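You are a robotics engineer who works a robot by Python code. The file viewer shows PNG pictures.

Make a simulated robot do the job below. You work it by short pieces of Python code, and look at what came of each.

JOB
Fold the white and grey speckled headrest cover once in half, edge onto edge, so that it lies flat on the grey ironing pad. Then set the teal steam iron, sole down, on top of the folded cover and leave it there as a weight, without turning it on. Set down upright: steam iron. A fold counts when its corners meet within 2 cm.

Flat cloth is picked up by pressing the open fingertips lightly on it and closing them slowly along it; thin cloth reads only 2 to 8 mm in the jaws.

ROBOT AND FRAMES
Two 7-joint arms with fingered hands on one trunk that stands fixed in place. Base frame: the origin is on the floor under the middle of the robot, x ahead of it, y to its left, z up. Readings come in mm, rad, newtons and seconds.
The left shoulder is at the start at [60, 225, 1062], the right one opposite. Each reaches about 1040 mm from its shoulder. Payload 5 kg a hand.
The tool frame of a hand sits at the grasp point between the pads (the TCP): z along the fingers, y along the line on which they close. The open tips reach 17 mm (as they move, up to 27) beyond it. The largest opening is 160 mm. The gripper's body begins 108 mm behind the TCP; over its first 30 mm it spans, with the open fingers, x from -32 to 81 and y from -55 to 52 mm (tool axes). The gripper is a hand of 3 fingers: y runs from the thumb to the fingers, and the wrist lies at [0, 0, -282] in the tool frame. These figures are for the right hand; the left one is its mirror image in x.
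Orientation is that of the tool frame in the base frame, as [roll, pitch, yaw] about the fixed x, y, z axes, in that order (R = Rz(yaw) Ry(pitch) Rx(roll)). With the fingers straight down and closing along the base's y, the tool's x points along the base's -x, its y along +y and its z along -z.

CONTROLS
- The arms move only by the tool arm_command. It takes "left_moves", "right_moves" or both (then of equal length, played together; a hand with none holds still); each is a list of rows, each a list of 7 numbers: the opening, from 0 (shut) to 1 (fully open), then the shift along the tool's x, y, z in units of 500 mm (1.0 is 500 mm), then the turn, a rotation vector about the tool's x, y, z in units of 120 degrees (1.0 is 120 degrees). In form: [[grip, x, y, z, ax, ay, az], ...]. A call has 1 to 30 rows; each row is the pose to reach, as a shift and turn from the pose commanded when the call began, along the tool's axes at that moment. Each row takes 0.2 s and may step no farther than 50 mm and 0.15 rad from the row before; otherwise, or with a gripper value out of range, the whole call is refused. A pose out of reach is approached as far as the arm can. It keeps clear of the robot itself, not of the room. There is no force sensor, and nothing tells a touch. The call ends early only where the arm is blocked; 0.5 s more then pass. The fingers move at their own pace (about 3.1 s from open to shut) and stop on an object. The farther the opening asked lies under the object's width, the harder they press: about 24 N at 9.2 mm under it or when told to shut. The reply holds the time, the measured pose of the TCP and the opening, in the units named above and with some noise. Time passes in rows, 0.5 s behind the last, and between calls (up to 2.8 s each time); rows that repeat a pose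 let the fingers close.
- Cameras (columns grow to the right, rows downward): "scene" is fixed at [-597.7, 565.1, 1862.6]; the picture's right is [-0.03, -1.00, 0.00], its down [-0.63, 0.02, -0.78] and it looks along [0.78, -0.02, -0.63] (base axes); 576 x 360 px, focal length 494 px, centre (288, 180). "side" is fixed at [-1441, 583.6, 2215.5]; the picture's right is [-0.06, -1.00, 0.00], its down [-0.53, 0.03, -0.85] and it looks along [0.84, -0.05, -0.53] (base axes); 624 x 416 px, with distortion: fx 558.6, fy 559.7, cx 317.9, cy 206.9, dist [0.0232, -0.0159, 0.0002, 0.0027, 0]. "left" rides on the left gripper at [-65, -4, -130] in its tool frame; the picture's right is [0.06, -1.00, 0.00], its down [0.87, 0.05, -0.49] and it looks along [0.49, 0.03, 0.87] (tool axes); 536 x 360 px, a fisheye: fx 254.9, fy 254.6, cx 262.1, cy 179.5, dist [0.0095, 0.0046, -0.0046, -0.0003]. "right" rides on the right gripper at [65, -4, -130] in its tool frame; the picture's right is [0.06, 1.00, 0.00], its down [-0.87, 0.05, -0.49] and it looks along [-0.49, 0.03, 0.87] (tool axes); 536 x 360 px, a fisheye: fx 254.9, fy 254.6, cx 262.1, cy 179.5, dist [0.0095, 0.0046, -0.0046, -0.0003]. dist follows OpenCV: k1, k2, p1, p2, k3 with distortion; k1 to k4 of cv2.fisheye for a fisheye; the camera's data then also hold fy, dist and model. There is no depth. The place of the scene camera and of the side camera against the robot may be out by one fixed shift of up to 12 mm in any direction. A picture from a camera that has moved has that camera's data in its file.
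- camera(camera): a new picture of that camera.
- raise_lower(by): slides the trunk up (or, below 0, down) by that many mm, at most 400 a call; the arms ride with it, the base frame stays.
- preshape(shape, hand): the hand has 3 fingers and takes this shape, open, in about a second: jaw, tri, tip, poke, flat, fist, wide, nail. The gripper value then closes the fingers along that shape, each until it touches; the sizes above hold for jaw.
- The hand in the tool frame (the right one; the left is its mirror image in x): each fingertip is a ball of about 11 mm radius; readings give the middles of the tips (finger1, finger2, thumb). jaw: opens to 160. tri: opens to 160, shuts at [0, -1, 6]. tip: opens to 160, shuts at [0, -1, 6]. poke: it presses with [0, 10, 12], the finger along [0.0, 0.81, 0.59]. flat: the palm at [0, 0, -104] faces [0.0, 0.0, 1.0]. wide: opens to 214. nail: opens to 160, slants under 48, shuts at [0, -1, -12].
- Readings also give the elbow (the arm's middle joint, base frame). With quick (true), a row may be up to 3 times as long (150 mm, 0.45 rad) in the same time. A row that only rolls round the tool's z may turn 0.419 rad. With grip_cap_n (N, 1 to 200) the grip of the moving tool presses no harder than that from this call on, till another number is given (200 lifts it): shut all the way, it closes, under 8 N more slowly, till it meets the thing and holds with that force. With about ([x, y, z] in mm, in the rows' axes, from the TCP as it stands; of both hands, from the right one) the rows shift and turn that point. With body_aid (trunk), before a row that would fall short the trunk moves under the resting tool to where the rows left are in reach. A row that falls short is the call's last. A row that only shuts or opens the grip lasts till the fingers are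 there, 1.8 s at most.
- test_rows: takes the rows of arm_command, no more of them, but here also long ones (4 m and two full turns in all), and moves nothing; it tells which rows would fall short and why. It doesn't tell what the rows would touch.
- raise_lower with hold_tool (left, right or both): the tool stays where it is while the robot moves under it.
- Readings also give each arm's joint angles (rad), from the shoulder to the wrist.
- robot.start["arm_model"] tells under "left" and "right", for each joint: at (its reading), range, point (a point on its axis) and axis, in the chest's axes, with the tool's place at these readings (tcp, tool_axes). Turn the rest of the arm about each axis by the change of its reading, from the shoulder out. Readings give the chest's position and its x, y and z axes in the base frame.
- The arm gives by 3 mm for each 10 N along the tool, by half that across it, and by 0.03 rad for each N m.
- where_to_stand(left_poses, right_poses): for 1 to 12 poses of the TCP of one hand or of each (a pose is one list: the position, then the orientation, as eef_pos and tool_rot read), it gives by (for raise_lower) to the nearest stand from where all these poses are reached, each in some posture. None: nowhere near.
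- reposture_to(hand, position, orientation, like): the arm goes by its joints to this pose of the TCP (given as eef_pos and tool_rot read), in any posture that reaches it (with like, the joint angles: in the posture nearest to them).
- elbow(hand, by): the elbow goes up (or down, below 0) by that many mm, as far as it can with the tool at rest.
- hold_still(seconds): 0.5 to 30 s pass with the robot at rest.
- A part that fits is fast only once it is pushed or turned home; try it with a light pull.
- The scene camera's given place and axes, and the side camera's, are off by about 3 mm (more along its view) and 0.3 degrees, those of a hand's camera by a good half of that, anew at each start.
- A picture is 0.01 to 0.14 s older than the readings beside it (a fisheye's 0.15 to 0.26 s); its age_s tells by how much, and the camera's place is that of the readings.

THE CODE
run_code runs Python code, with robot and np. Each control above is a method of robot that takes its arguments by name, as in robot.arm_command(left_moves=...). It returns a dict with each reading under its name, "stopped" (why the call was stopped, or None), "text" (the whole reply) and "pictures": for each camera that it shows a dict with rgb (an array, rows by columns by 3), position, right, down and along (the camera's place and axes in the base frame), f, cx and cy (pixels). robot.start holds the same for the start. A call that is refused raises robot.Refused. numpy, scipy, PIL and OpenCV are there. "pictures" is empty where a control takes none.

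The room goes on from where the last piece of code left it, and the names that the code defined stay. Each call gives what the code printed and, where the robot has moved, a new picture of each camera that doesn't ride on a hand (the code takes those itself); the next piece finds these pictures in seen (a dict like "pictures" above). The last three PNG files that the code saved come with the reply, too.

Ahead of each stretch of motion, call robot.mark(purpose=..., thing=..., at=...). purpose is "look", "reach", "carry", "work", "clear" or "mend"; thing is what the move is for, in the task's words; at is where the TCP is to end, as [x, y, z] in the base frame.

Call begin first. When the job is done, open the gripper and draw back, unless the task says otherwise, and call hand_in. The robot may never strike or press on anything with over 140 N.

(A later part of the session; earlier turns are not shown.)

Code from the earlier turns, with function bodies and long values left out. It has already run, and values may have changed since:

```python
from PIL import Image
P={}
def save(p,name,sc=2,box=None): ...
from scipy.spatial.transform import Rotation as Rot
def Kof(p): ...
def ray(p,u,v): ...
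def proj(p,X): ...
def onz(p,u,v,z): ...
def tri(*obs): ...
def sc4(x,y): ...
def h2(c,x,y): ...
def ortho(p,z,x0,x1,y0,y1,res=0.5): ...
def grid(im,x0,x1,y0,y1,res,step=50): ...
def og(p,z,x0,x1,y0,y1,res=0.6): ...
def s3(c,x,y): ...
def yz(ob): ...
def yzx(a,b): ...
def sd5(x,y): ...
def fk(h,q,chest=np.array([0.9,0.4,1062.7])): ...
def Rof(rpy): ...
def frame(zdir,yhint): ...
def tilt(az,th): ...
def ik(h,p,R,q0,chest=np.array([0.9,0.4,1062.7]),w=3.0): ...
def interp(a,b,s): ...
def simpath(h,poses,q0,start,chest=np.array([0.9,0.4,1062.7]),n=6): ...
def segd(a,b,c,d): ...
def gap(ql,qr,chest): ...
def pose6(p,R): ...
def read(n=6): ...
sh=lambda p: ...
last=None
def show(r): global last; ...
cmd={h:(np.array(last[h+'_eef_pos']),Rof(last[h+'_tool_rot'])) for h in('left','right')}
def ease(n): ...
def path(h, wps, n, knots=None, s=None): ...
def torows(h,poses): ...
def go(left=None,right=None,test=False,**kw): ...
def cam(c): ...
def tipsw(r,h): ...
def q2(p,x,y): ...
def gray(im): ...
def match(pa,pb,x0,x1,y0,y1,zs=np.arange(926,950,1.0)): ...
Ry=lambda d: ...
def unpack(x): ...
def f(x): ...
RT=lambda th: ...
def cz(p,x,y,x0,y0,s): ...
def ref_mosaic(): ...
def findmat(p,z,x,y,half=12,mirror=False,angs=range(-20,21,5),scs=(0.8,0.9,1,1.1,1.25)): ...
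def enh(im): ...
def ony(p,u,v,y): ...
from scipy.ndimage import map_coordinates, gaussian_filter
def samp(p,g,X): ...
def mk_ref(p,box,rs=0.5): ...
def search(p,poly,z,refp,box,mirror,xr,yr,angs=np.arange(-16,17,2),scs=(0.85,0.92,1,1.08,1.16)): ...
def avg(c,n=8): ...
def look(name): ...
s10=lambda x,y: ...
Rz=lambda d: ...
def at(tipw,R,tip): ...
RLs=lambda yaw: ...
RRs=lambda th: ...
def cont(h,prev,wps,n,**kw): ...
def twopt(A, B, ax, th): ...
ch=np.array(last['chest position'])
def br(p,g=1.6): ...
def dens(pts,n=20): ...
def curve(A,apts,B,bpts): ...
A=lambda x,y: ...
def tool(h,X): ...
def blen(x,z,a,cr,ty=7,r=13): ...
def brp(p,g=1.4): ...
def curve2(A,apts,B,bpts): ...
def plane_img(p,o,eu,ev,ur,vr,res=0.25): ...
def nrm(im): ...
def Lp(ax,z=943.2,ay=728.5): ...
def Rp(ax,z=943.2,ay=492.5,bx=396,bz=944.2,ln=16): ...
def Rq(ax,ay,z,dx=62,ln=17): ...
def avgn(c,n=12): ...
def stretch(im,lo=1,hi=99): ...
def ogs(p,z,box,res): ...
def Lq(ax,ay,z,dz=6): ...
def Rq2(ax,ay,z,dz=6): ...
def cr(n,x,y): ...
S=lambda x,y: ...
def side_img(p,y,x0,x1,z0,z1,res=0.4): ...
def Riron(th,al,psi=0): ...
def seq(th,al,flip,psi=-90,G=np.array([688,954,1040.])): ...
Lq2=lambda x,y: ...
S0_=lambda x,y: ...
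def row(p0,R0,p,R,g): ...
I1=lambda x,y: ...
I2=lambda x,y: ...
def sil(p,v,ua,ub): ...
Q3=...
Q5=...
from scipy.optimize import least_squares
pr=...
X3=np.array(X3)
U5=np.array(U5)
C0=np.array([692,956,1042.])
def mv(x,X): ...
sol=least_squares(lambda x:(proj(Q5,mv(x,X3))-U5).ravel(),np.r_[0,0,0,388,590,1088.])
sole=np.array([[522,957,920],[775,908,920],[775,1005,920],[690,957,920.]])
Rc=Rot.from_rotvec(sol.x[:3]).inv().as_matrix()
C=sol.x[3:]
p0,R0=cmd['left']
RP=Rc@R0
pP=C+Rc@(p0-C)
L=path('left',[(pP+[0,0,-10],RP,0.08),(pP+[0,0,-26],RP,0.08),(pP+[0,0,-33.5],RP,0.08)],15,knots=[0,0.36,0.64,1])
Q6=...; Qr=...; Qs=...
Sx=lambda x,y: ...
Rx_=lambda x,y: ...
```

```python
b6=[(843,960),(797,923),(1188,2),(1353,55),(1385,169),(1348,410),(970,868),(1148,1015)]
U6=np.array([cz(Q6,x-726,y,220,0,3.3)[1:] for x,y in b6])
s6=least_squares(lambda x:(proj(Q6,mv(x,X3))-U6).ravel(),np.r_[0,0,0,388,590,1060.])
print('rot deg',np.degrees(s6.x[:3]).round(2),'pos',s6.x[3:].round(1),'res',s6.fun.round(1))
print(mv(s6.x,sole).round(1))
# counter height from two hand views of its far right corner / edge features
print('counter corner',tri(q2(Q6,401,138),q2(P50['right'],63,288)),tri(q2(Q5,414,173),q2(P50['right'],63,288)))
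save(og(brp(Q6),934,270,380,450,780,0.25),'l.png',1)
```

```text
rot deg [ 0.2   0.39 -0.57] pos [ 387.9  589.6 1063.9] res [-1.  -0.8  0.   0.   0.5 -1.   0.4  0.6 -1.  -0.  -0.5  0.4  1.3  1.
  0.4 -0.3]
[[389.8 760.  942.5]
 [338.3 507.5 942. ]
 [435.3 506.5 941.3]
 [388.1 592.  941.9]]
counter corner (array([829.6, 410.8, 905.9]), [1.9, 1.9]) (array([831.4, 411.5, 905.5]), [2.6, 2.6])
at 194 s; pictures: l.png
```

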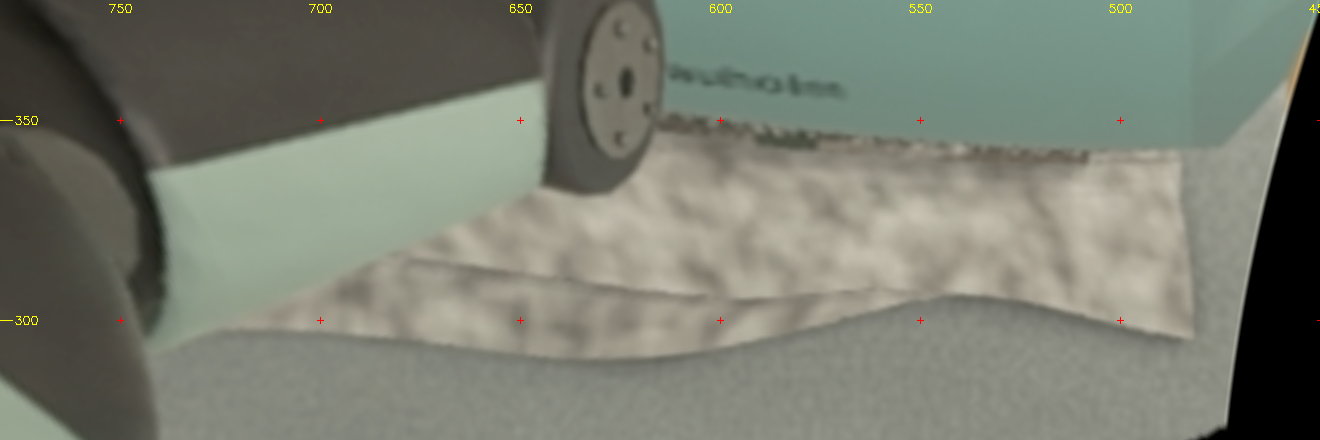

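```python
RP=cmd['left'][1]; pm=np.array(last['left_eef_pos']); yt=RP[:,1]; zt=RP[:,2]
pn=np.array([392.3,590.4,1060.5])
L=[(pn-[0,0,2.5],RP,0.14),(pn,RP,0.18),(pn+yt*1.5,RP,0.215),(pn+yt*3.5,RP,0.25),(pn+yt*5.5,RP,0.285),(pn+yt*7,RP,0.32)]
L=cont('left',L,[(pn+yt*8-zt*45,RP,0.33),(pn+yt*14-zt*85+[0,0,12],RP,0.45),(np.array([335,640,1200.]),RP,0.7)],16,knots=[0,0.35,0.62,1])
if go(L,None,test=True):
    robot.mark(purpose='clear',thing='steam iron',at=[335,640,1200])
    r=go(L,None)
    Q7=avgn('left'); save(Q7,'l.png',2); Qs=avgn('scene',16); save(stretch(Qs['rgb'][140:260,180:340],0.2,99.9),'a.png',8)
    Qr=avgn('right'); save(br(Qr,1.2),'r.png',6,(170,150,360,345))
```

```text
['every row is in reach']
t 198.7 stopped None chest [1.3, 0.3, 1177.0]
left [335.1, 641.2, 1201.4] [2.204, 0.171, 1.309] gap 100.6 tips [[-15.3, 62.5, 6.5], [15.6, 60.9, 5.4], [-0.4, -63.9, 5.0]] 
    q [1.988, 0.065, 0.604, 1.77, -1.813, -1.611, 1.686] elbow [59.0, 420.6, 1532.9]
right [400.0, 299.7, 1085.2] [3.141, 0.214, -1.576] gap 38.7 tips [[15.6, 32.1, 7.5], [-15.1, 29.9, 4.5], [0.4, -31.5, 4.5]] 
    q [-0.705, 0.894, 0.426, 1.51, -0.805, 1.134, -2.124] elbow [303.1, -83.5, 1468.5]
["left joints allow a turn about the tool's z of: [4.712, -1.222]"]
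   left meas-cmd [0.1 1.2 1.4] [0.001 0.003 0.   ]
   right meas-cmd [ 0.  -0.3  0.2] [ 0.005  0.001 -0.005]
at 199 s; pictures: scene, side, l.png, a.png, r.png
```

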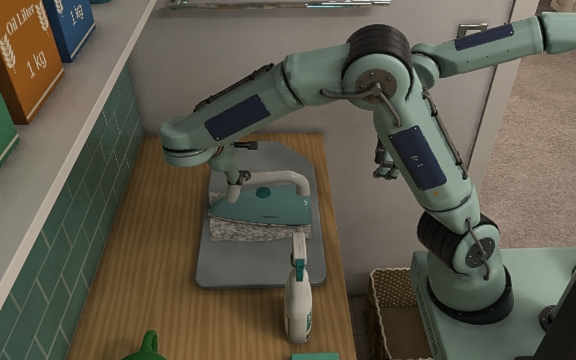

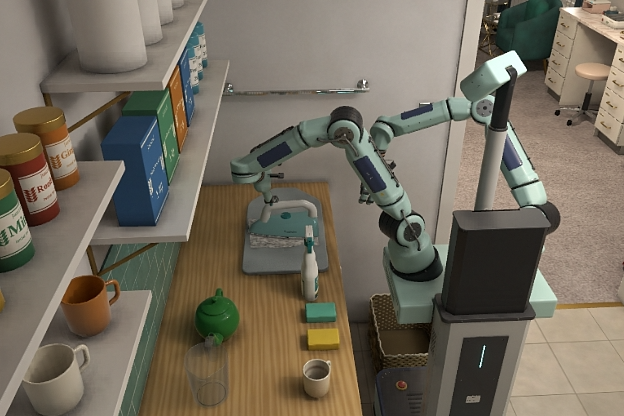

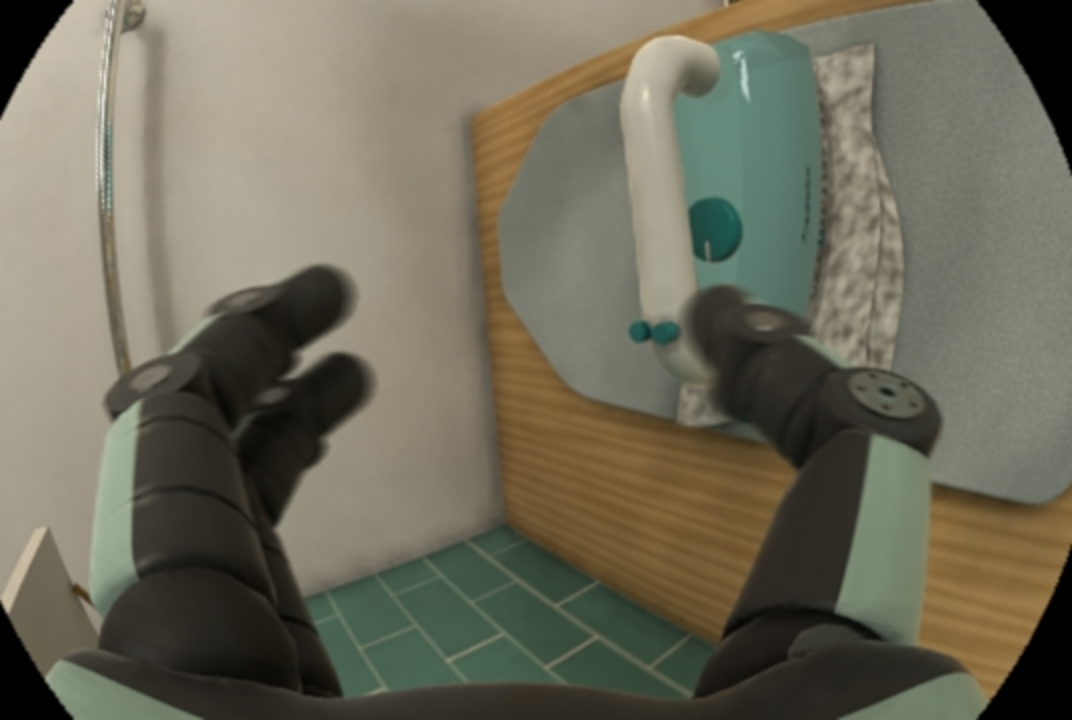

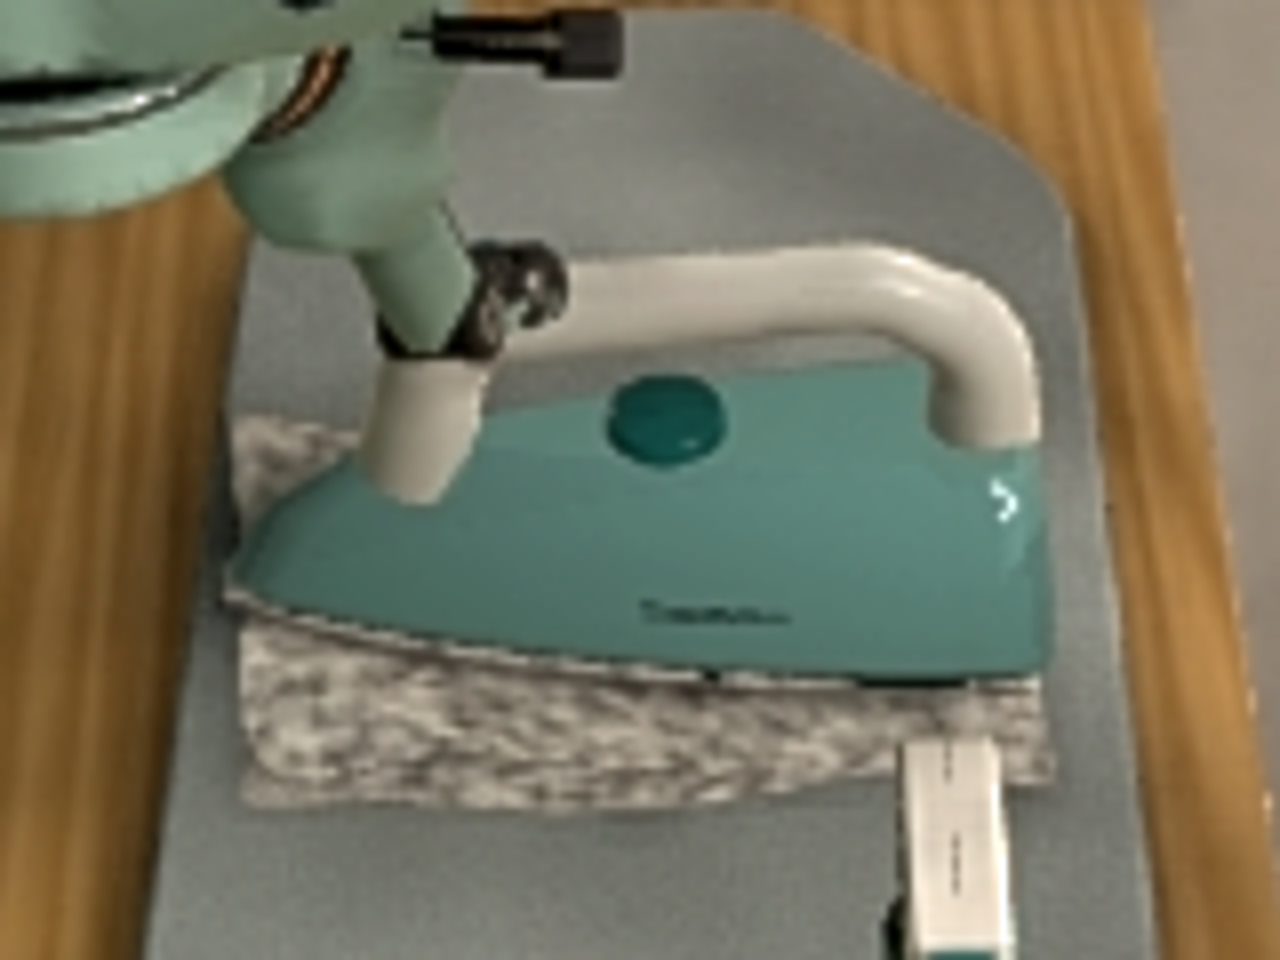

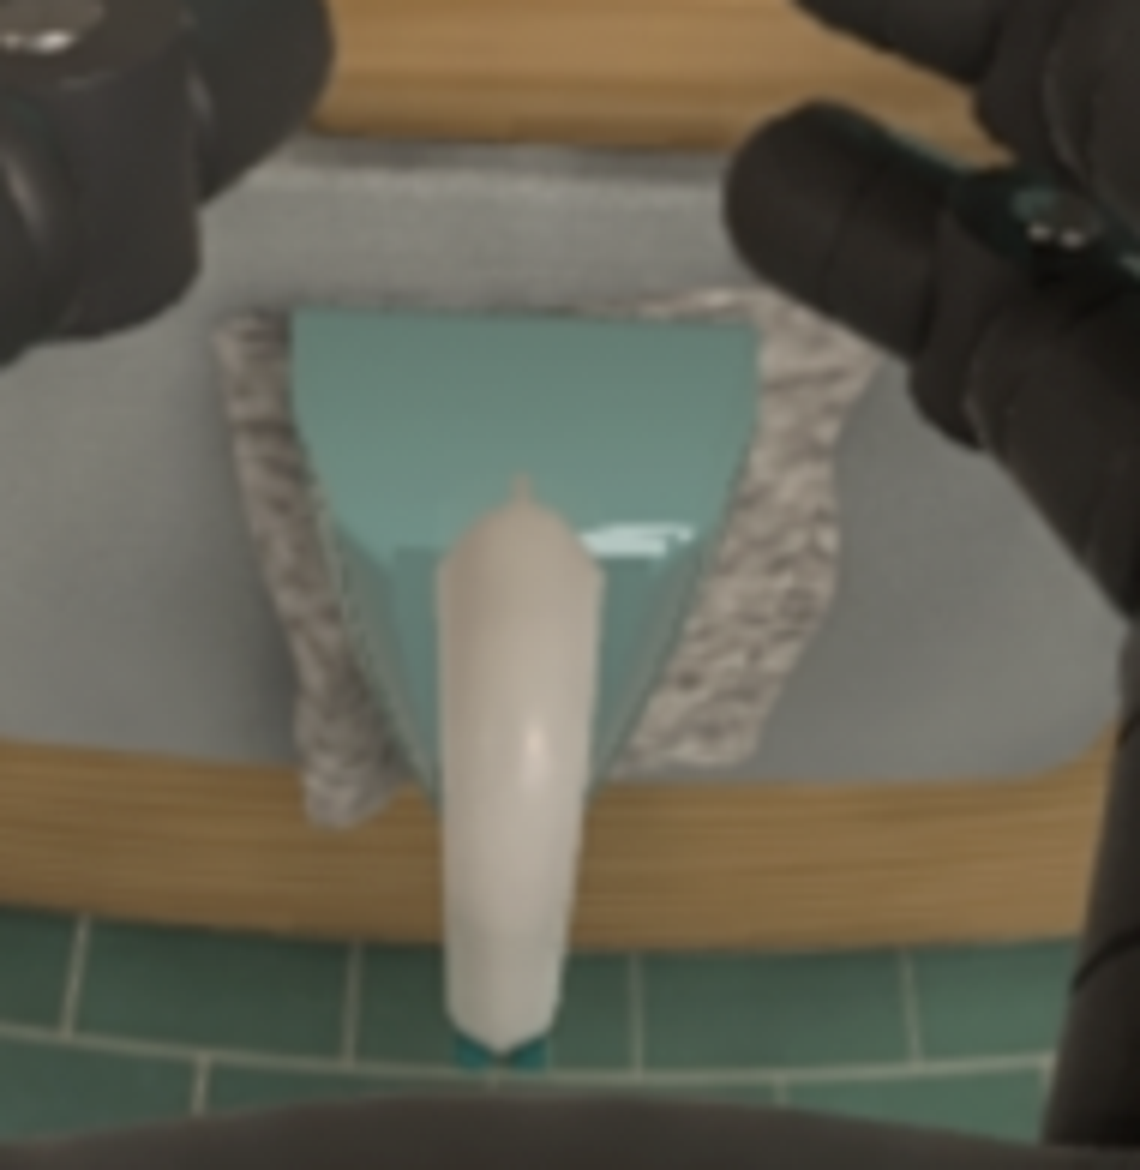

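```python
Q7=avgn('left',16); Qs=avgn('scene',30); Qr=avgn('right',16); Qd=avgn('side',10)
box=(275,350,460,770)
ims=[ogs(p,934,box,0.25) for p in(P50['scene'],Qs,Q7)]
Image.fromarray(np.vstack(ims)).save('a.png')
print('left crease end',tri(q2(Q7,677,424),cz(Qr,308,822,170,150,6)),tri(q2(Q7,677,424),cz(Qs,229,417,180,140,8)))
print('NR',tri(q2(Q7,875,43),q2(Q6,933,27)),tri(q2(Q7,875,43),cz(Qs,1053,786,180,140,8)))
a0=P['side']['rgb']; 
Image.fromarray(np.hstack([a0[150:416,150:400],Qd['rgb'][150:416,150:400]])).resize((1400,745),Image.BICUBIC).save('b.png')
```

```text
left crease end (array([470.2, 766.3, 953.7]), [0.6, 0.6]) (array([459.1, 758.7, 966.9]), [2.1, 2.1])
NR (array([294. , 485.4, 940.2]), [0.2, 0.2]) (array([295.6, 481.8, 938.7]), [3.2, 3.2])
at 199 s; pictures: a.png, b.png
```

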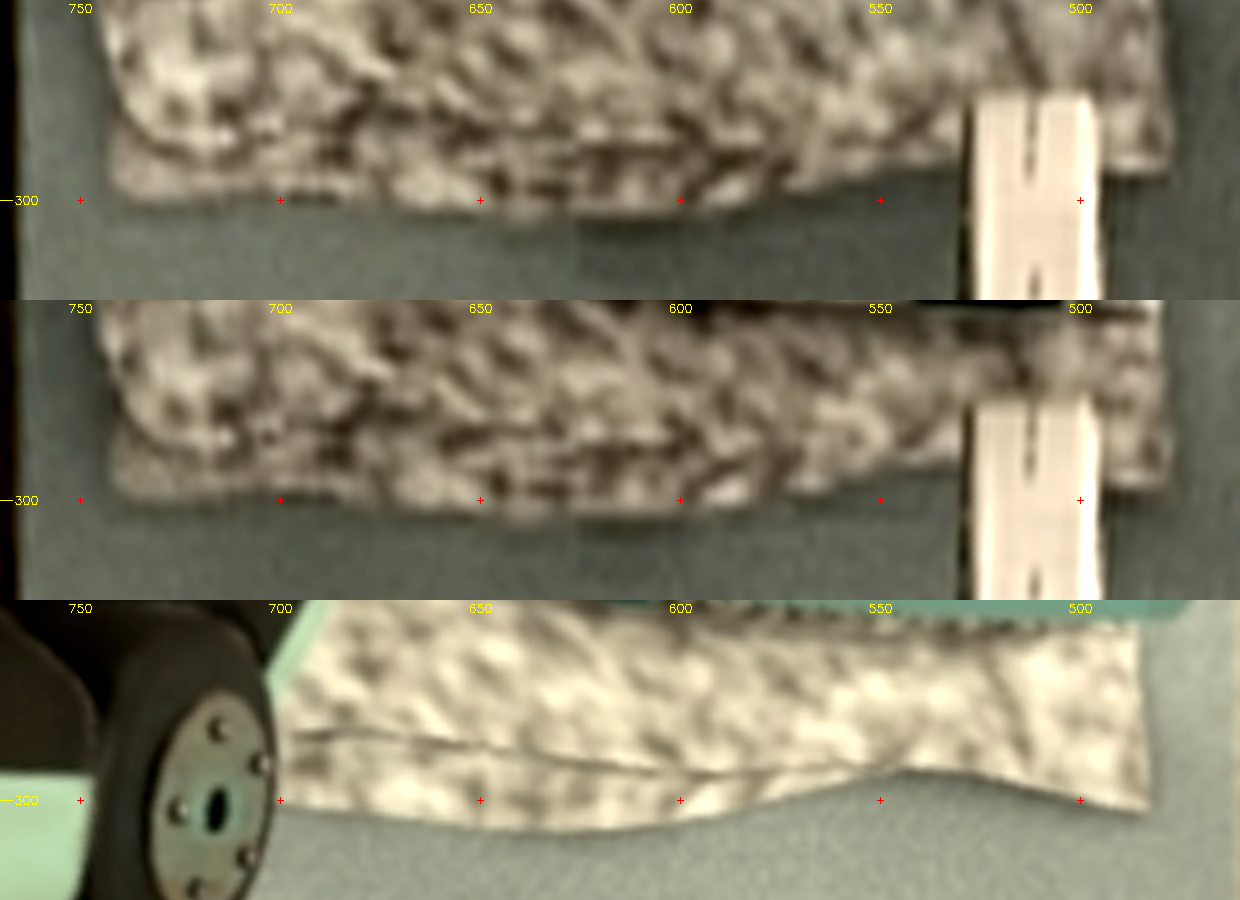

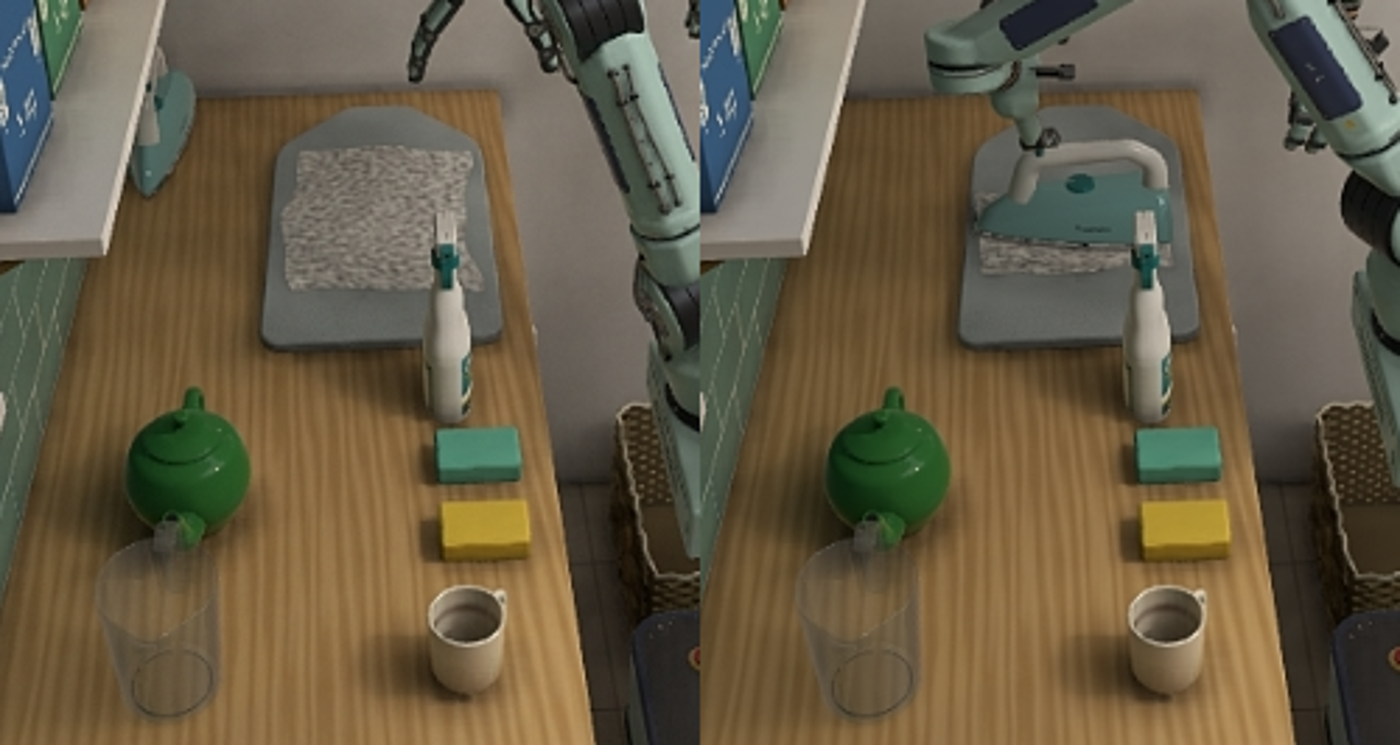

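```python
def hem(p,z,ys,x0=280,x1=335):
    out=[]
    im=ortho(p,z,x0,x1,min(ys)-3,max(ys)+3,0.25).astype(float)
    rb=gaussian_filter((im[...,0]-im[...,1]*0.5-im[...,2]*0.5)/im.mean(2),1.5)
    for y in ys:
        col=rb[:,int((max(ys)+3-y)/0.25)][::-1]; pad=np.median(col[:16]); cl=np.median(col[-50:])
        i=np.argmax(col>(pad+cl)/2); out.append(round(x0+0.25*(i+1),1))
    return out
ys=[660,640,620,600,585,570,560,550,535,520,505,492]
print('y      ',ys)
for n,p in(('P38r',P38['right']),('P42l',P42['left']),('P43l',P43['left']),('P45l',P45['left']),('P49l',P49['left']),('Q5',Q5),('Q6',Q6),('Q7',Q7)):
    print(n,hem(p,932.5,ys))
u=proj(Q6,np.array([305,490,935.]))[0]; print(u)
save(stretch(Q6['rgb'][2:70,410:480]),'l.png',14)
save(stretch(Qr['rgb'][185:235,270:330]),'r.png',18)
```

```text
y       [660, 640, 620, 600, 585, 570, 560, 550, 535, 520, 505, 492]
P38r [np.float64(301.2), np.float64(295.2), np.float64(293.8), np.float64(296.0), np.float64(298.2), np.float64(301.8), np.float64(303.8), np.float64(306.5), np.float64(309.8), np.float64(311.2), np.float64(311.8), np.float64(310.0)]
P42l [np.float64(280.2), np.float64(286.5), np.float64(281.8), np.float64(280.2), np.float64(280.2), np.float64(280.2), np.float64(301.5), np.float64(304.5), np.float64(307.5), np.float64(309.5), np.float64(310.0), np.float64(309.5)]
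P43l [np.float64(280.2), np.float64(280.2), np.float64(287.5), np.float64(290.0), np.float64(293.5), np.float64(297.2), np.float64(299.0), np.float64(300.5), np.float64(305.0), np.float64(308.2), np.float64(306.8), np.float64(304.8)]
P45l [np.float64(280.2), np.float64(289.2), np.float64(287.5), np.float64(289.5), np.float64(293.5), np.float64(296.2), np.float64(298.5), np.float64(300.8), np.float64(303.8), np.float64(304.2), np.float64(303.5), np.float64(300.0)]
P49l [np.float64(280.2), np.float64(280.2), np.float64(280.2), np.float64(280.2), np.float64(294.0), np.float64(297.5), np.float64(299.0), np.float64(301.0), np.float64(303.8), np.float64(303.2), np.float64(299.2), np.float64(295.0)]
Q5 [np.float64(293.8), np.float64(291.0), np.float64(290.8), np.float64(293.5), np.float64(296.8), np.float64(301.0), np.float64(303.2), np.float64(305.5), np.float64(307.2), np.float64(307.5), np.float64(303.0), np.float64(300.8)]
Q6 [np.float64(280.2), np.float64(290.2), np.float64(290.2), np.float64(293.0), np.float64(296.2), np.float64(300.0), np.float64(302.5), np.float64(304.8), np.float64(305.8), np.float64(303.8), np.float64(299.5), np.float64(297.0)]
Q7 [np.float64(294.8), np.float64(292.2), np.float64(292.0), np.float64(295.5), np.float64(297.8), np.float64(302.0), np.float64(303.2), np.float64(306.2), np.float64(307.0), np.float64(304.8), np.float64(300.8), np.float64(297.5)]
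[455.94233444  23.11372722]
at 199 s; pictures: l.png, r.png
```

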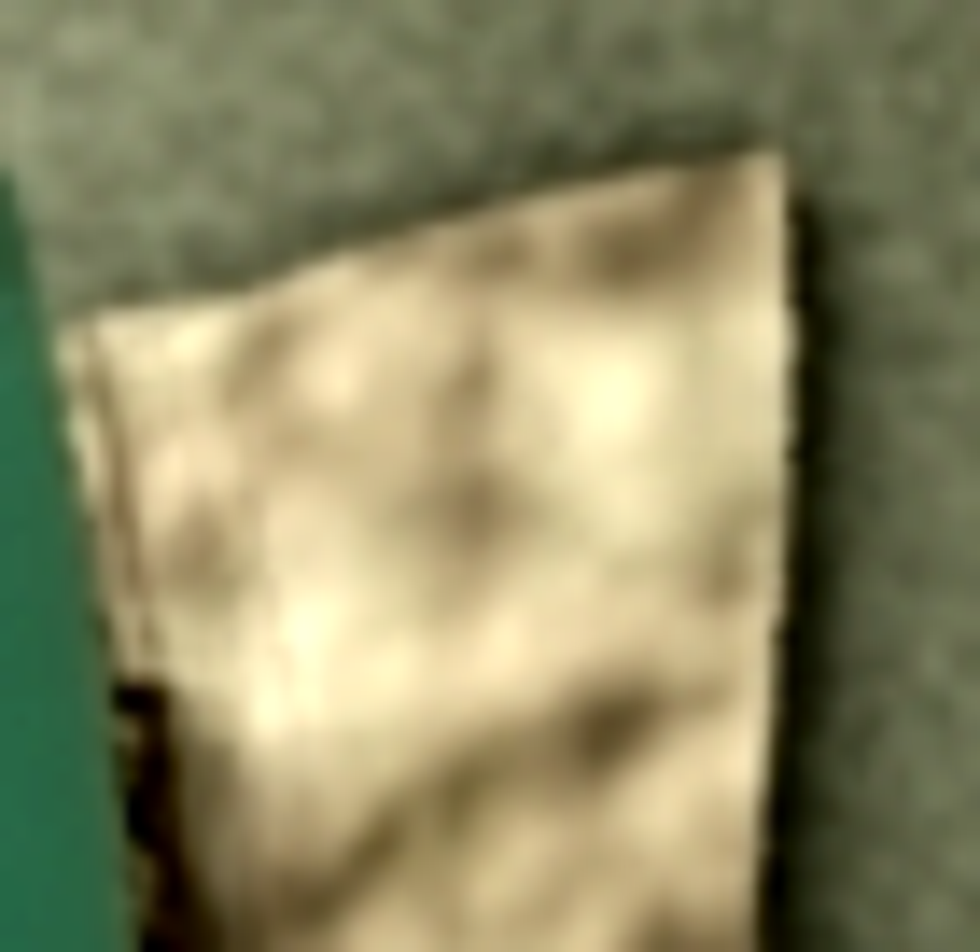

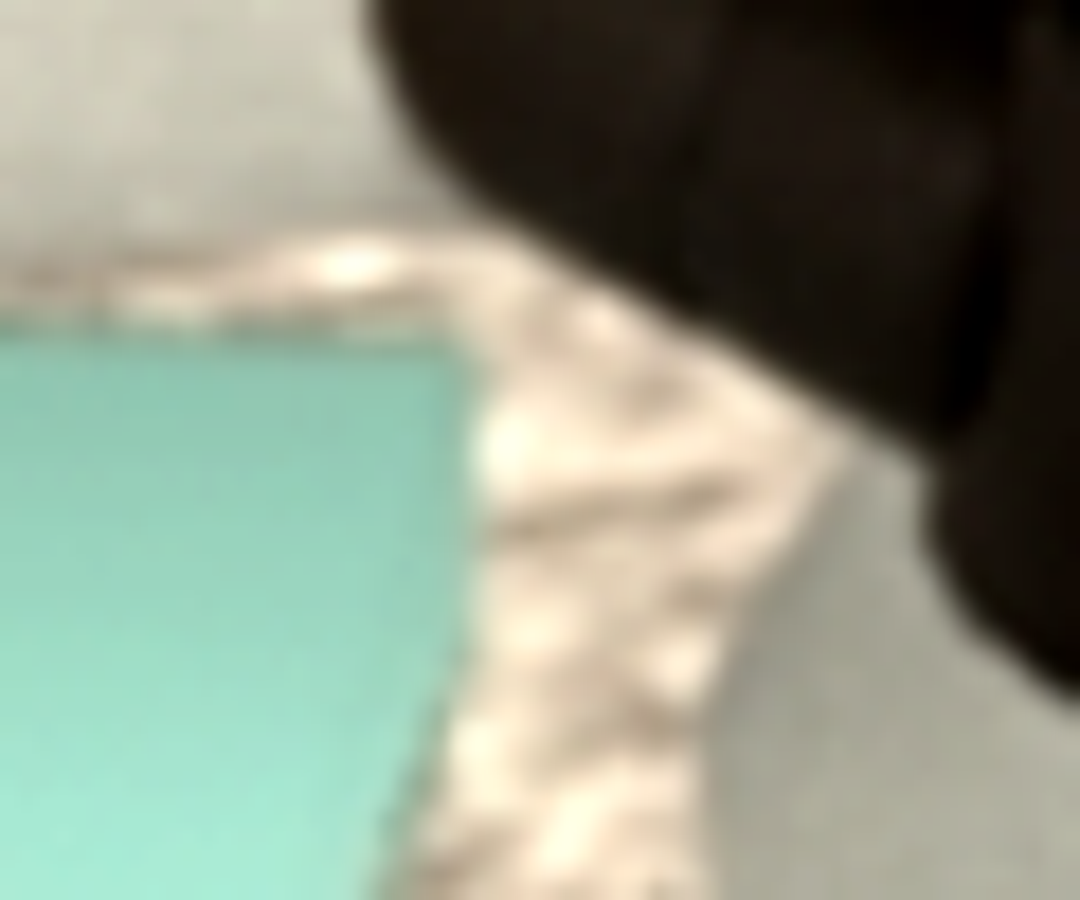

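```python
c=cmd['right']
robot.mark(purpose='clear',thing='headrest cover',at=[float(x) for x in c[0].round()])
r=go(None,[(c[0],c[1],0.7)])
Qr=avgn('right',30)
save(stretch(Qr['rgb'][180:235,270:340]),'r.png',18)
box=(280,400,460,560)
Image.fromarray(np.hstack([ogs(p,932.5,box,0.2) for p in(P41['right'],P49['right'],Qr)])).save('a.png')
```

```text
t 200.6 stopped None chest [1.3, 0.3, 1177.0]
left [334.9, 641.3, 1201.3] [2.204, 0.172, 1.309] gap 109.4 tips [[-14.4, 65.4, 7.5], [15.5, 66.3, 6.2], [-0.3, -66.9, 4.9]] 
    q [1.99, 0.065, 0.604, 1.77, -1.812, -1.613, 1.686] elbow [59.0, 420.6, 1532.9]
right [400.0, 299.8, 1085.2] [3.141, 0.214, -1.576] gap 109.7 tips [[15.3, 66.2, 7.1], [-14.9, 67.5, 7.0], [0.3, -67.5, 4.5]] 
    q [-0.705, 0.894, 0.426, 1.51, -0.805, 1.134, -2.124] elbow [303.1, -83.5, 1468.5]
["right joints allow a turn about the tool's z of: [6.283, -1.047]"]
   left meas-cmd [-0.1  1.3  1.3] [0.    0.003 0.   ]
   right meas-cmd [ 0.  -0.2  0.2] [ 0.005  0.001 -0.005]
at 201 s; pictures: scene, side, r.png, a.png
```

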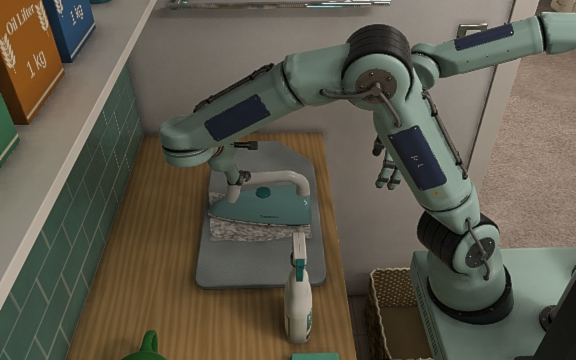

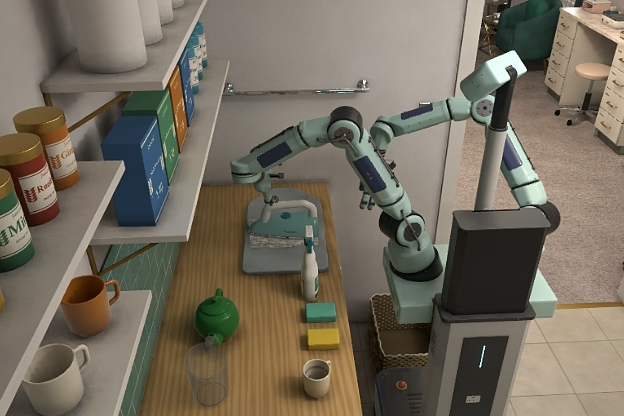

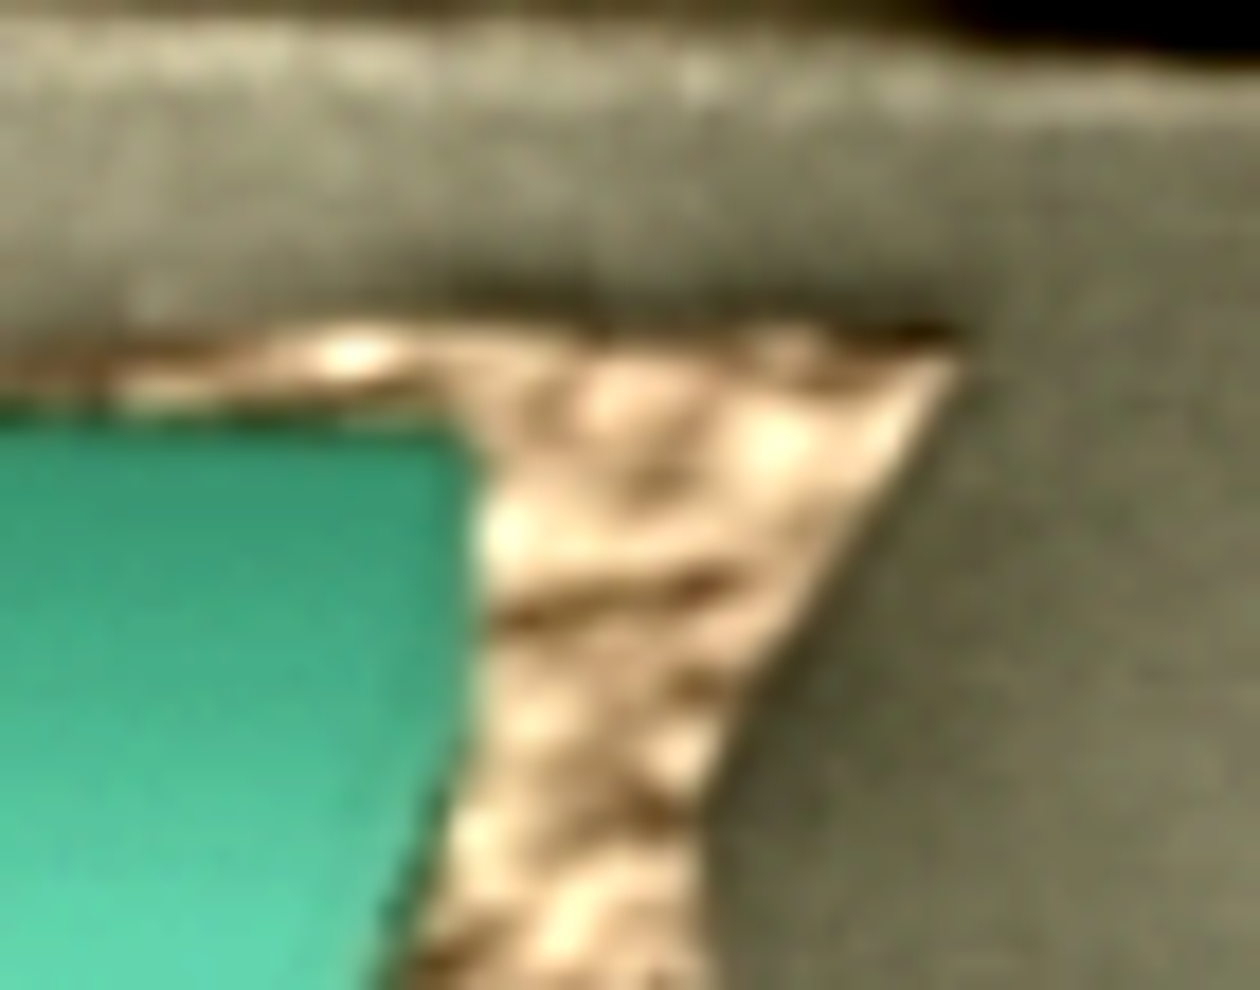

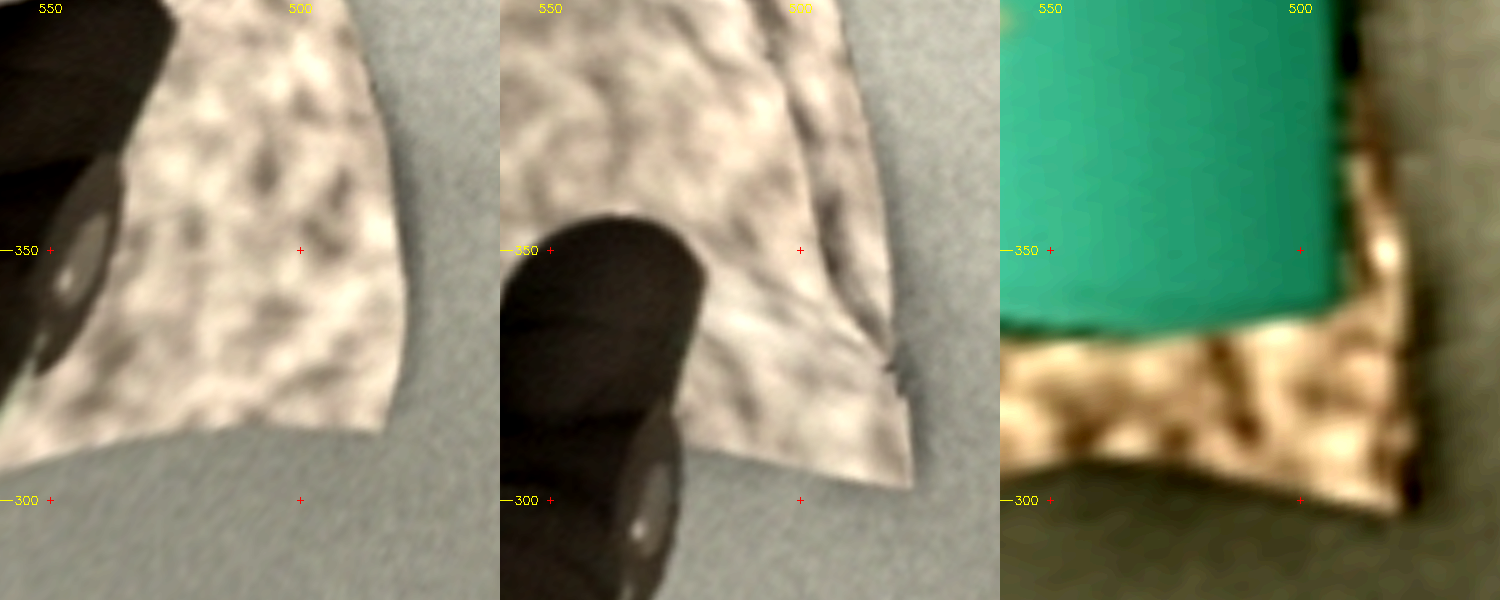

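```python
Q7=avgn('left',16); Qs=avgn('scene',30); Qd=avgn('side',20)
print('BR',onz(*cz(Qr,825,335,270,180,18),932.5).round(1),'NR',tri(cz(Qr,965,350,270,180,18),q2(Q7,875,43)))
save(stretch(Q7['rgb'][175:230,320:385]),'l.png',14)
save(np.hstack([stretch(P50['right']['rgb'][260:300,205:255]),stretch(Qr['rgb'][260:300,205:255])]),'r.png',14)
save(np.hstack([stretch(P50['scene']['rgb'][180:225,198:243]),stretch(Qs['rgb'][180:225,198:243])]),'a.png',15)
```

```text
BR [309.7 478.1 932.5] NR (array([296.2, 481.6, 930.2]), [0.0, 0.0])
at 201 s; pictures: l.png, r.png, a.png
```

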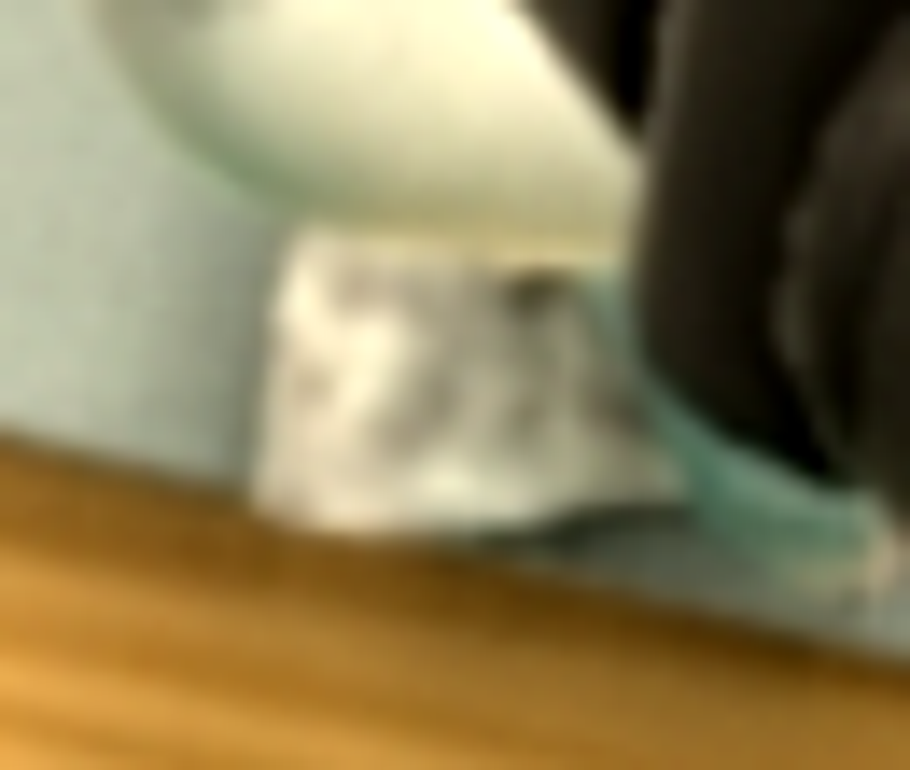

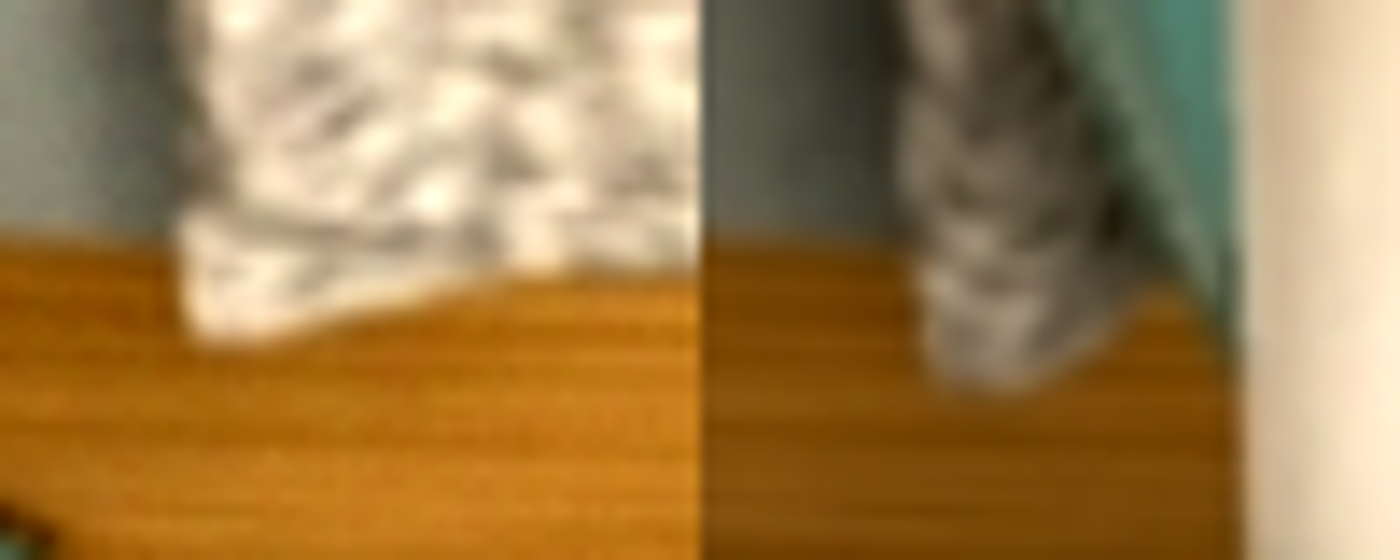

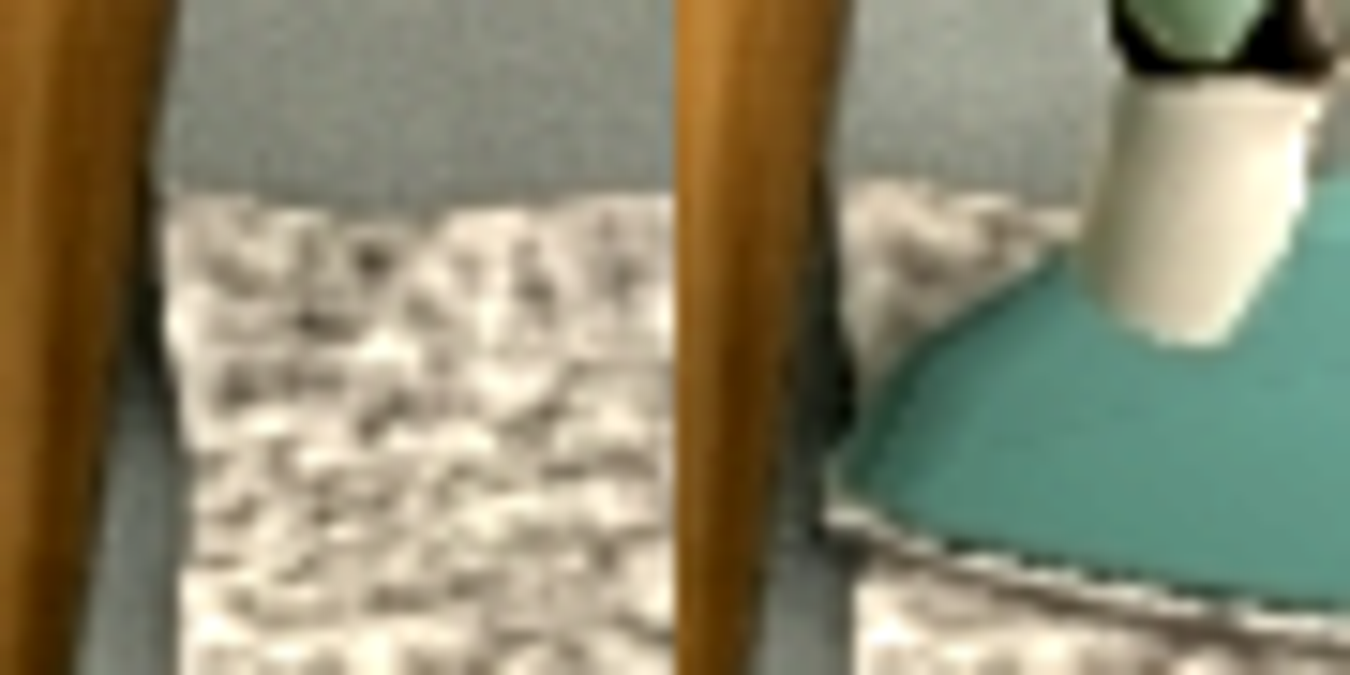

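```python
for lab,p,x,y in(('before',P50['right'],230,345),('now top',Qr,300,398),('now end',Qr,228,380)):
    print(lab,[ony(*cz(p,x,y,205,260,14),yy).round(1).tolist() for yy in(755,760,765)])
print(tri(cz(Qr,300,398,205,260,14),cz(Q7,370,537,320,175,14)),tri(cz(Qr,228,380,205,260,14),cz(Q7,253,510,320,175,14)))
# pad edge as reference for the same two cameras
for xx in (250,550):
    best=min(((tri(cz(Qr,u,v,205,260,14),cz(Q7,60,438,320,175,14))) for u,v in dens([(-400,215),(0,238),(150,243)],20)),key=lambda t:t[1][0])
print('pad edge',best)
print('right crease end',tri(cz(Qr,210,335,170,150,6),q2(Q5,455,245)) , [onz(*cz(Qr,210,335,170,150,6),z).round(1).tolist() for z in(933,940,947)])
```

```text
before [[468.4, 755.0, 951.6], [469.0, 760.0, 949.3], [469.6, 765.0, 947.1]]
now top [[456.7, 755.0, 960.8], [457.2, 760.0, 958.6], [457.6, 765.0, 956.4]]
now end [[468.7, 755.0, 958.5], [469.3, 760.0, 956.3], [469.9, 765.0, 954.1]]
(array([456.1, 765.3, 954.8]), [2.1, 2.1]) (array([470.3, 764.2, 955. ]), [0.7, 0.7])
pad edge (array([527. , 773.7, 926.9]), [0.4, 0.4])
right crease end (array([503.1, 516.3, 989.9]), [56.7, 56.7]) [[480.3, 506.0, 933.0], [478.3, 498.2, 940.0], [476.3, 490.4, 947.0]]
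at 201 s; pictures: none, as the robot has not moved
```

```python
RU=frame(np.array([0,0,-1.]),(0,1,0)); print(RU.round(2))
R0=cmd['left'][1]; rv=Rot.from_matrix(RU@R0.T).as_rotvec(); Rm=lambda s:Rot.from_rotvec(s*rv).as_matrix()@R0
L=path('left',[((410,700,1170.),Rm(0.6),0.35),((460,740,1060.),RU,0.08),((457,741,975.),RU,0.04),((459,741,951.),RU,0.04)],28,knots=[0,0.33,0.6,0.78,1])
# clearance of hand outline to the iron (handle bar, posts, body as capsules)
caps=[((388,510,1064),(388,660,1060),17),((388,660,1060),(388,690,1000),19),((388,520,960),(388,640,960),58),((388,640,960),(388,720,955),32)]
def handpts(p_,R_,g_):
    h=80*g_; pts=[(15,h+11,6),(-15,h+11,6),(0,-h-12,5),(0,-h*0.6-48,-55),(18,h*0.6+48,-55),(-18,h*0.6+48,-55),(20,-42,-120),(20,42,-120),(-65,-4,-130)]
    return p_+np.array(pts,float)@R_.T
cl=[min(segd(X,X+1e-3,np.array(a_,float),np.array(b_,float))-r_-14 for X in handpts(*w) for a_,b_,r_ in caps) for w in L]
print(np.round(cl)); print([(w[0]-282*w[1][:,2]).round().tolist() for w in L[2:20:3]])
ql=np.array(last['left_joint angles']); qr=np.array(last['right_joint angles']); gm=[]
for w in L:
    ql,_=ik('left',w[0],w[1],ql,ch); gm.append(gap(ql,qr,ch).min())
print(min(gm)); go(L,None,test=True)
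```

```text
[[-1.  0.  0.]
 [ 0.  1.  0.]
 [ 0.  0. -1.]]
[91. 91. 90. 88. 86. 82. 78. 73. 68. 63. 60. 55. 51. 52. 56. 56. 49. 33.
 22. 19. 19. 19. 19. 20. 20. 21. 21. 21.]
[[131.0, 718.0, 1372.0], [165.0, 697.0, 1395.0], [241.0, 680.0, 1420.0], [347.0, 691.0, 1422.0], [451.0, 734.0, 1365.0], [458.0, 741.0, 1286.0]]
103.0
['left hand would fall short: row 12, 13, 14, 15, 16, 17, 18, 19, 20, 21, 22, 23, 24, 25, 26, 27, 28 (row 12: joint 7 at its end (1 is at the shoulder); short by 5.0 mm and 0.052 rad; another posture of the arm reaches the last pose; with body_aid the robot looks for a place from which the rows are in reach)']
at 201 s; pictures: scene, side
```

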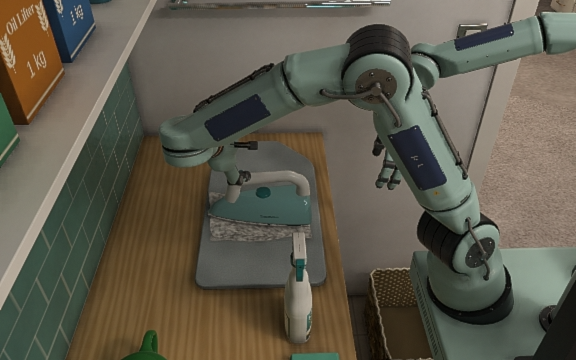

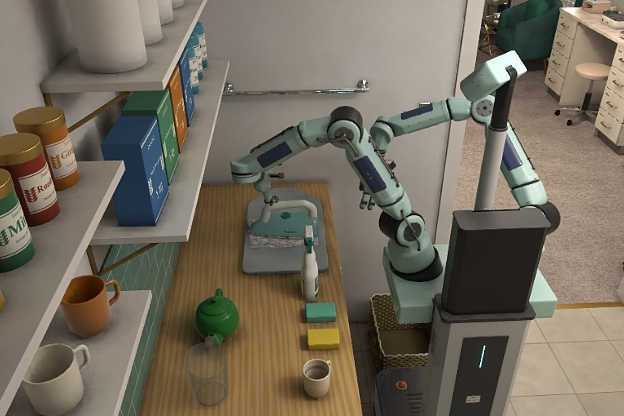

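```python
tipsT=np.array([[15,13,6],[-15,13,6],[0,-14,5]],float); rad=np.array([11,11,12.])
def patpath(R_,n=24):
    low=np.argmin((tipsT@R_.T)[:,2]-rad); tp=lambda X:np.array(X,float)-R_@tipsT[low]
    rv=Rot.from_matrix(R_@R0.T).as_rotvec()
    w=[(0.5*(cmd['left'][0]+tp((462,754,1060)))+[0,15,25],Rot.from_rotvec(0.6*rv).as_matrix()@R0,0.35),(tp((464,757,1040)),R_,0.06),(tp((461,753,970)),R_,0.04),(tp((463,753,934.5+rad[low])),R_,0.04)]
    return path('left',w,n,knots=[0,0.3,0.56,0.76,1]),low,np.linalg.norm(rv)
res=[]
for az in (-110,-90,-70,-50,-30,-10):
  for tl in (20,30,40):
    for yh in (-30,0,30,60,90):
        zd=np.array([np.sin(np.radians(tl))*np.cos(np.radians(az)),np.sin(np.radians(tl))*np.sin(np.radians(az)),-np.cos(np.radians(tl))])
        R_=frame(zd,(np.cos(np.radians(yh)),np.sin(np.radians(yh)),0))
        Lp_,low,ang=patpath(R_,12)
        cl=min(segd(X,X+1e-3,np.array(a_,float),np.array(b_,float))-r_-14 for w in Lp_[4::2] for X in handpts(*w) for a_,b_,r_ in caps)
        if cl<12: continue
        q_=np.array(last['left_joint angles']); em=0; q7=0
        for w in Lp_:
            q_,e_=ik('left',w[0],w[1],q_,ch); em=max(em,e_); q7=max(q7,abs(q_[6]))
        wy=max((w[0]-282*w[1][:,2])[1] for w in Lp_ if (w[0]-282*w[1][:,2])[2]>1370)
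        if em<0.5 and q7<2.85: res.append((round(ang,2),az,tl,yh,int(low),round(cl),round(q7,2),round(wy),gap(q_,qr,ch).min(),q_.round(1).tolist()))
for x in sorted(res)[:16]: print(x)
```

```text
Traceback (most recent call last):
  File "code133", line 19, in <module>
    wy=max((w[0]-282*w[1][:,2])[1] for w in Lp_ if (w[0]-282*w[1][:,2])[2]>1370)
ValueError: max() iterable argument is empty
at 201 s; pictures: none, as the robot has not moved
```

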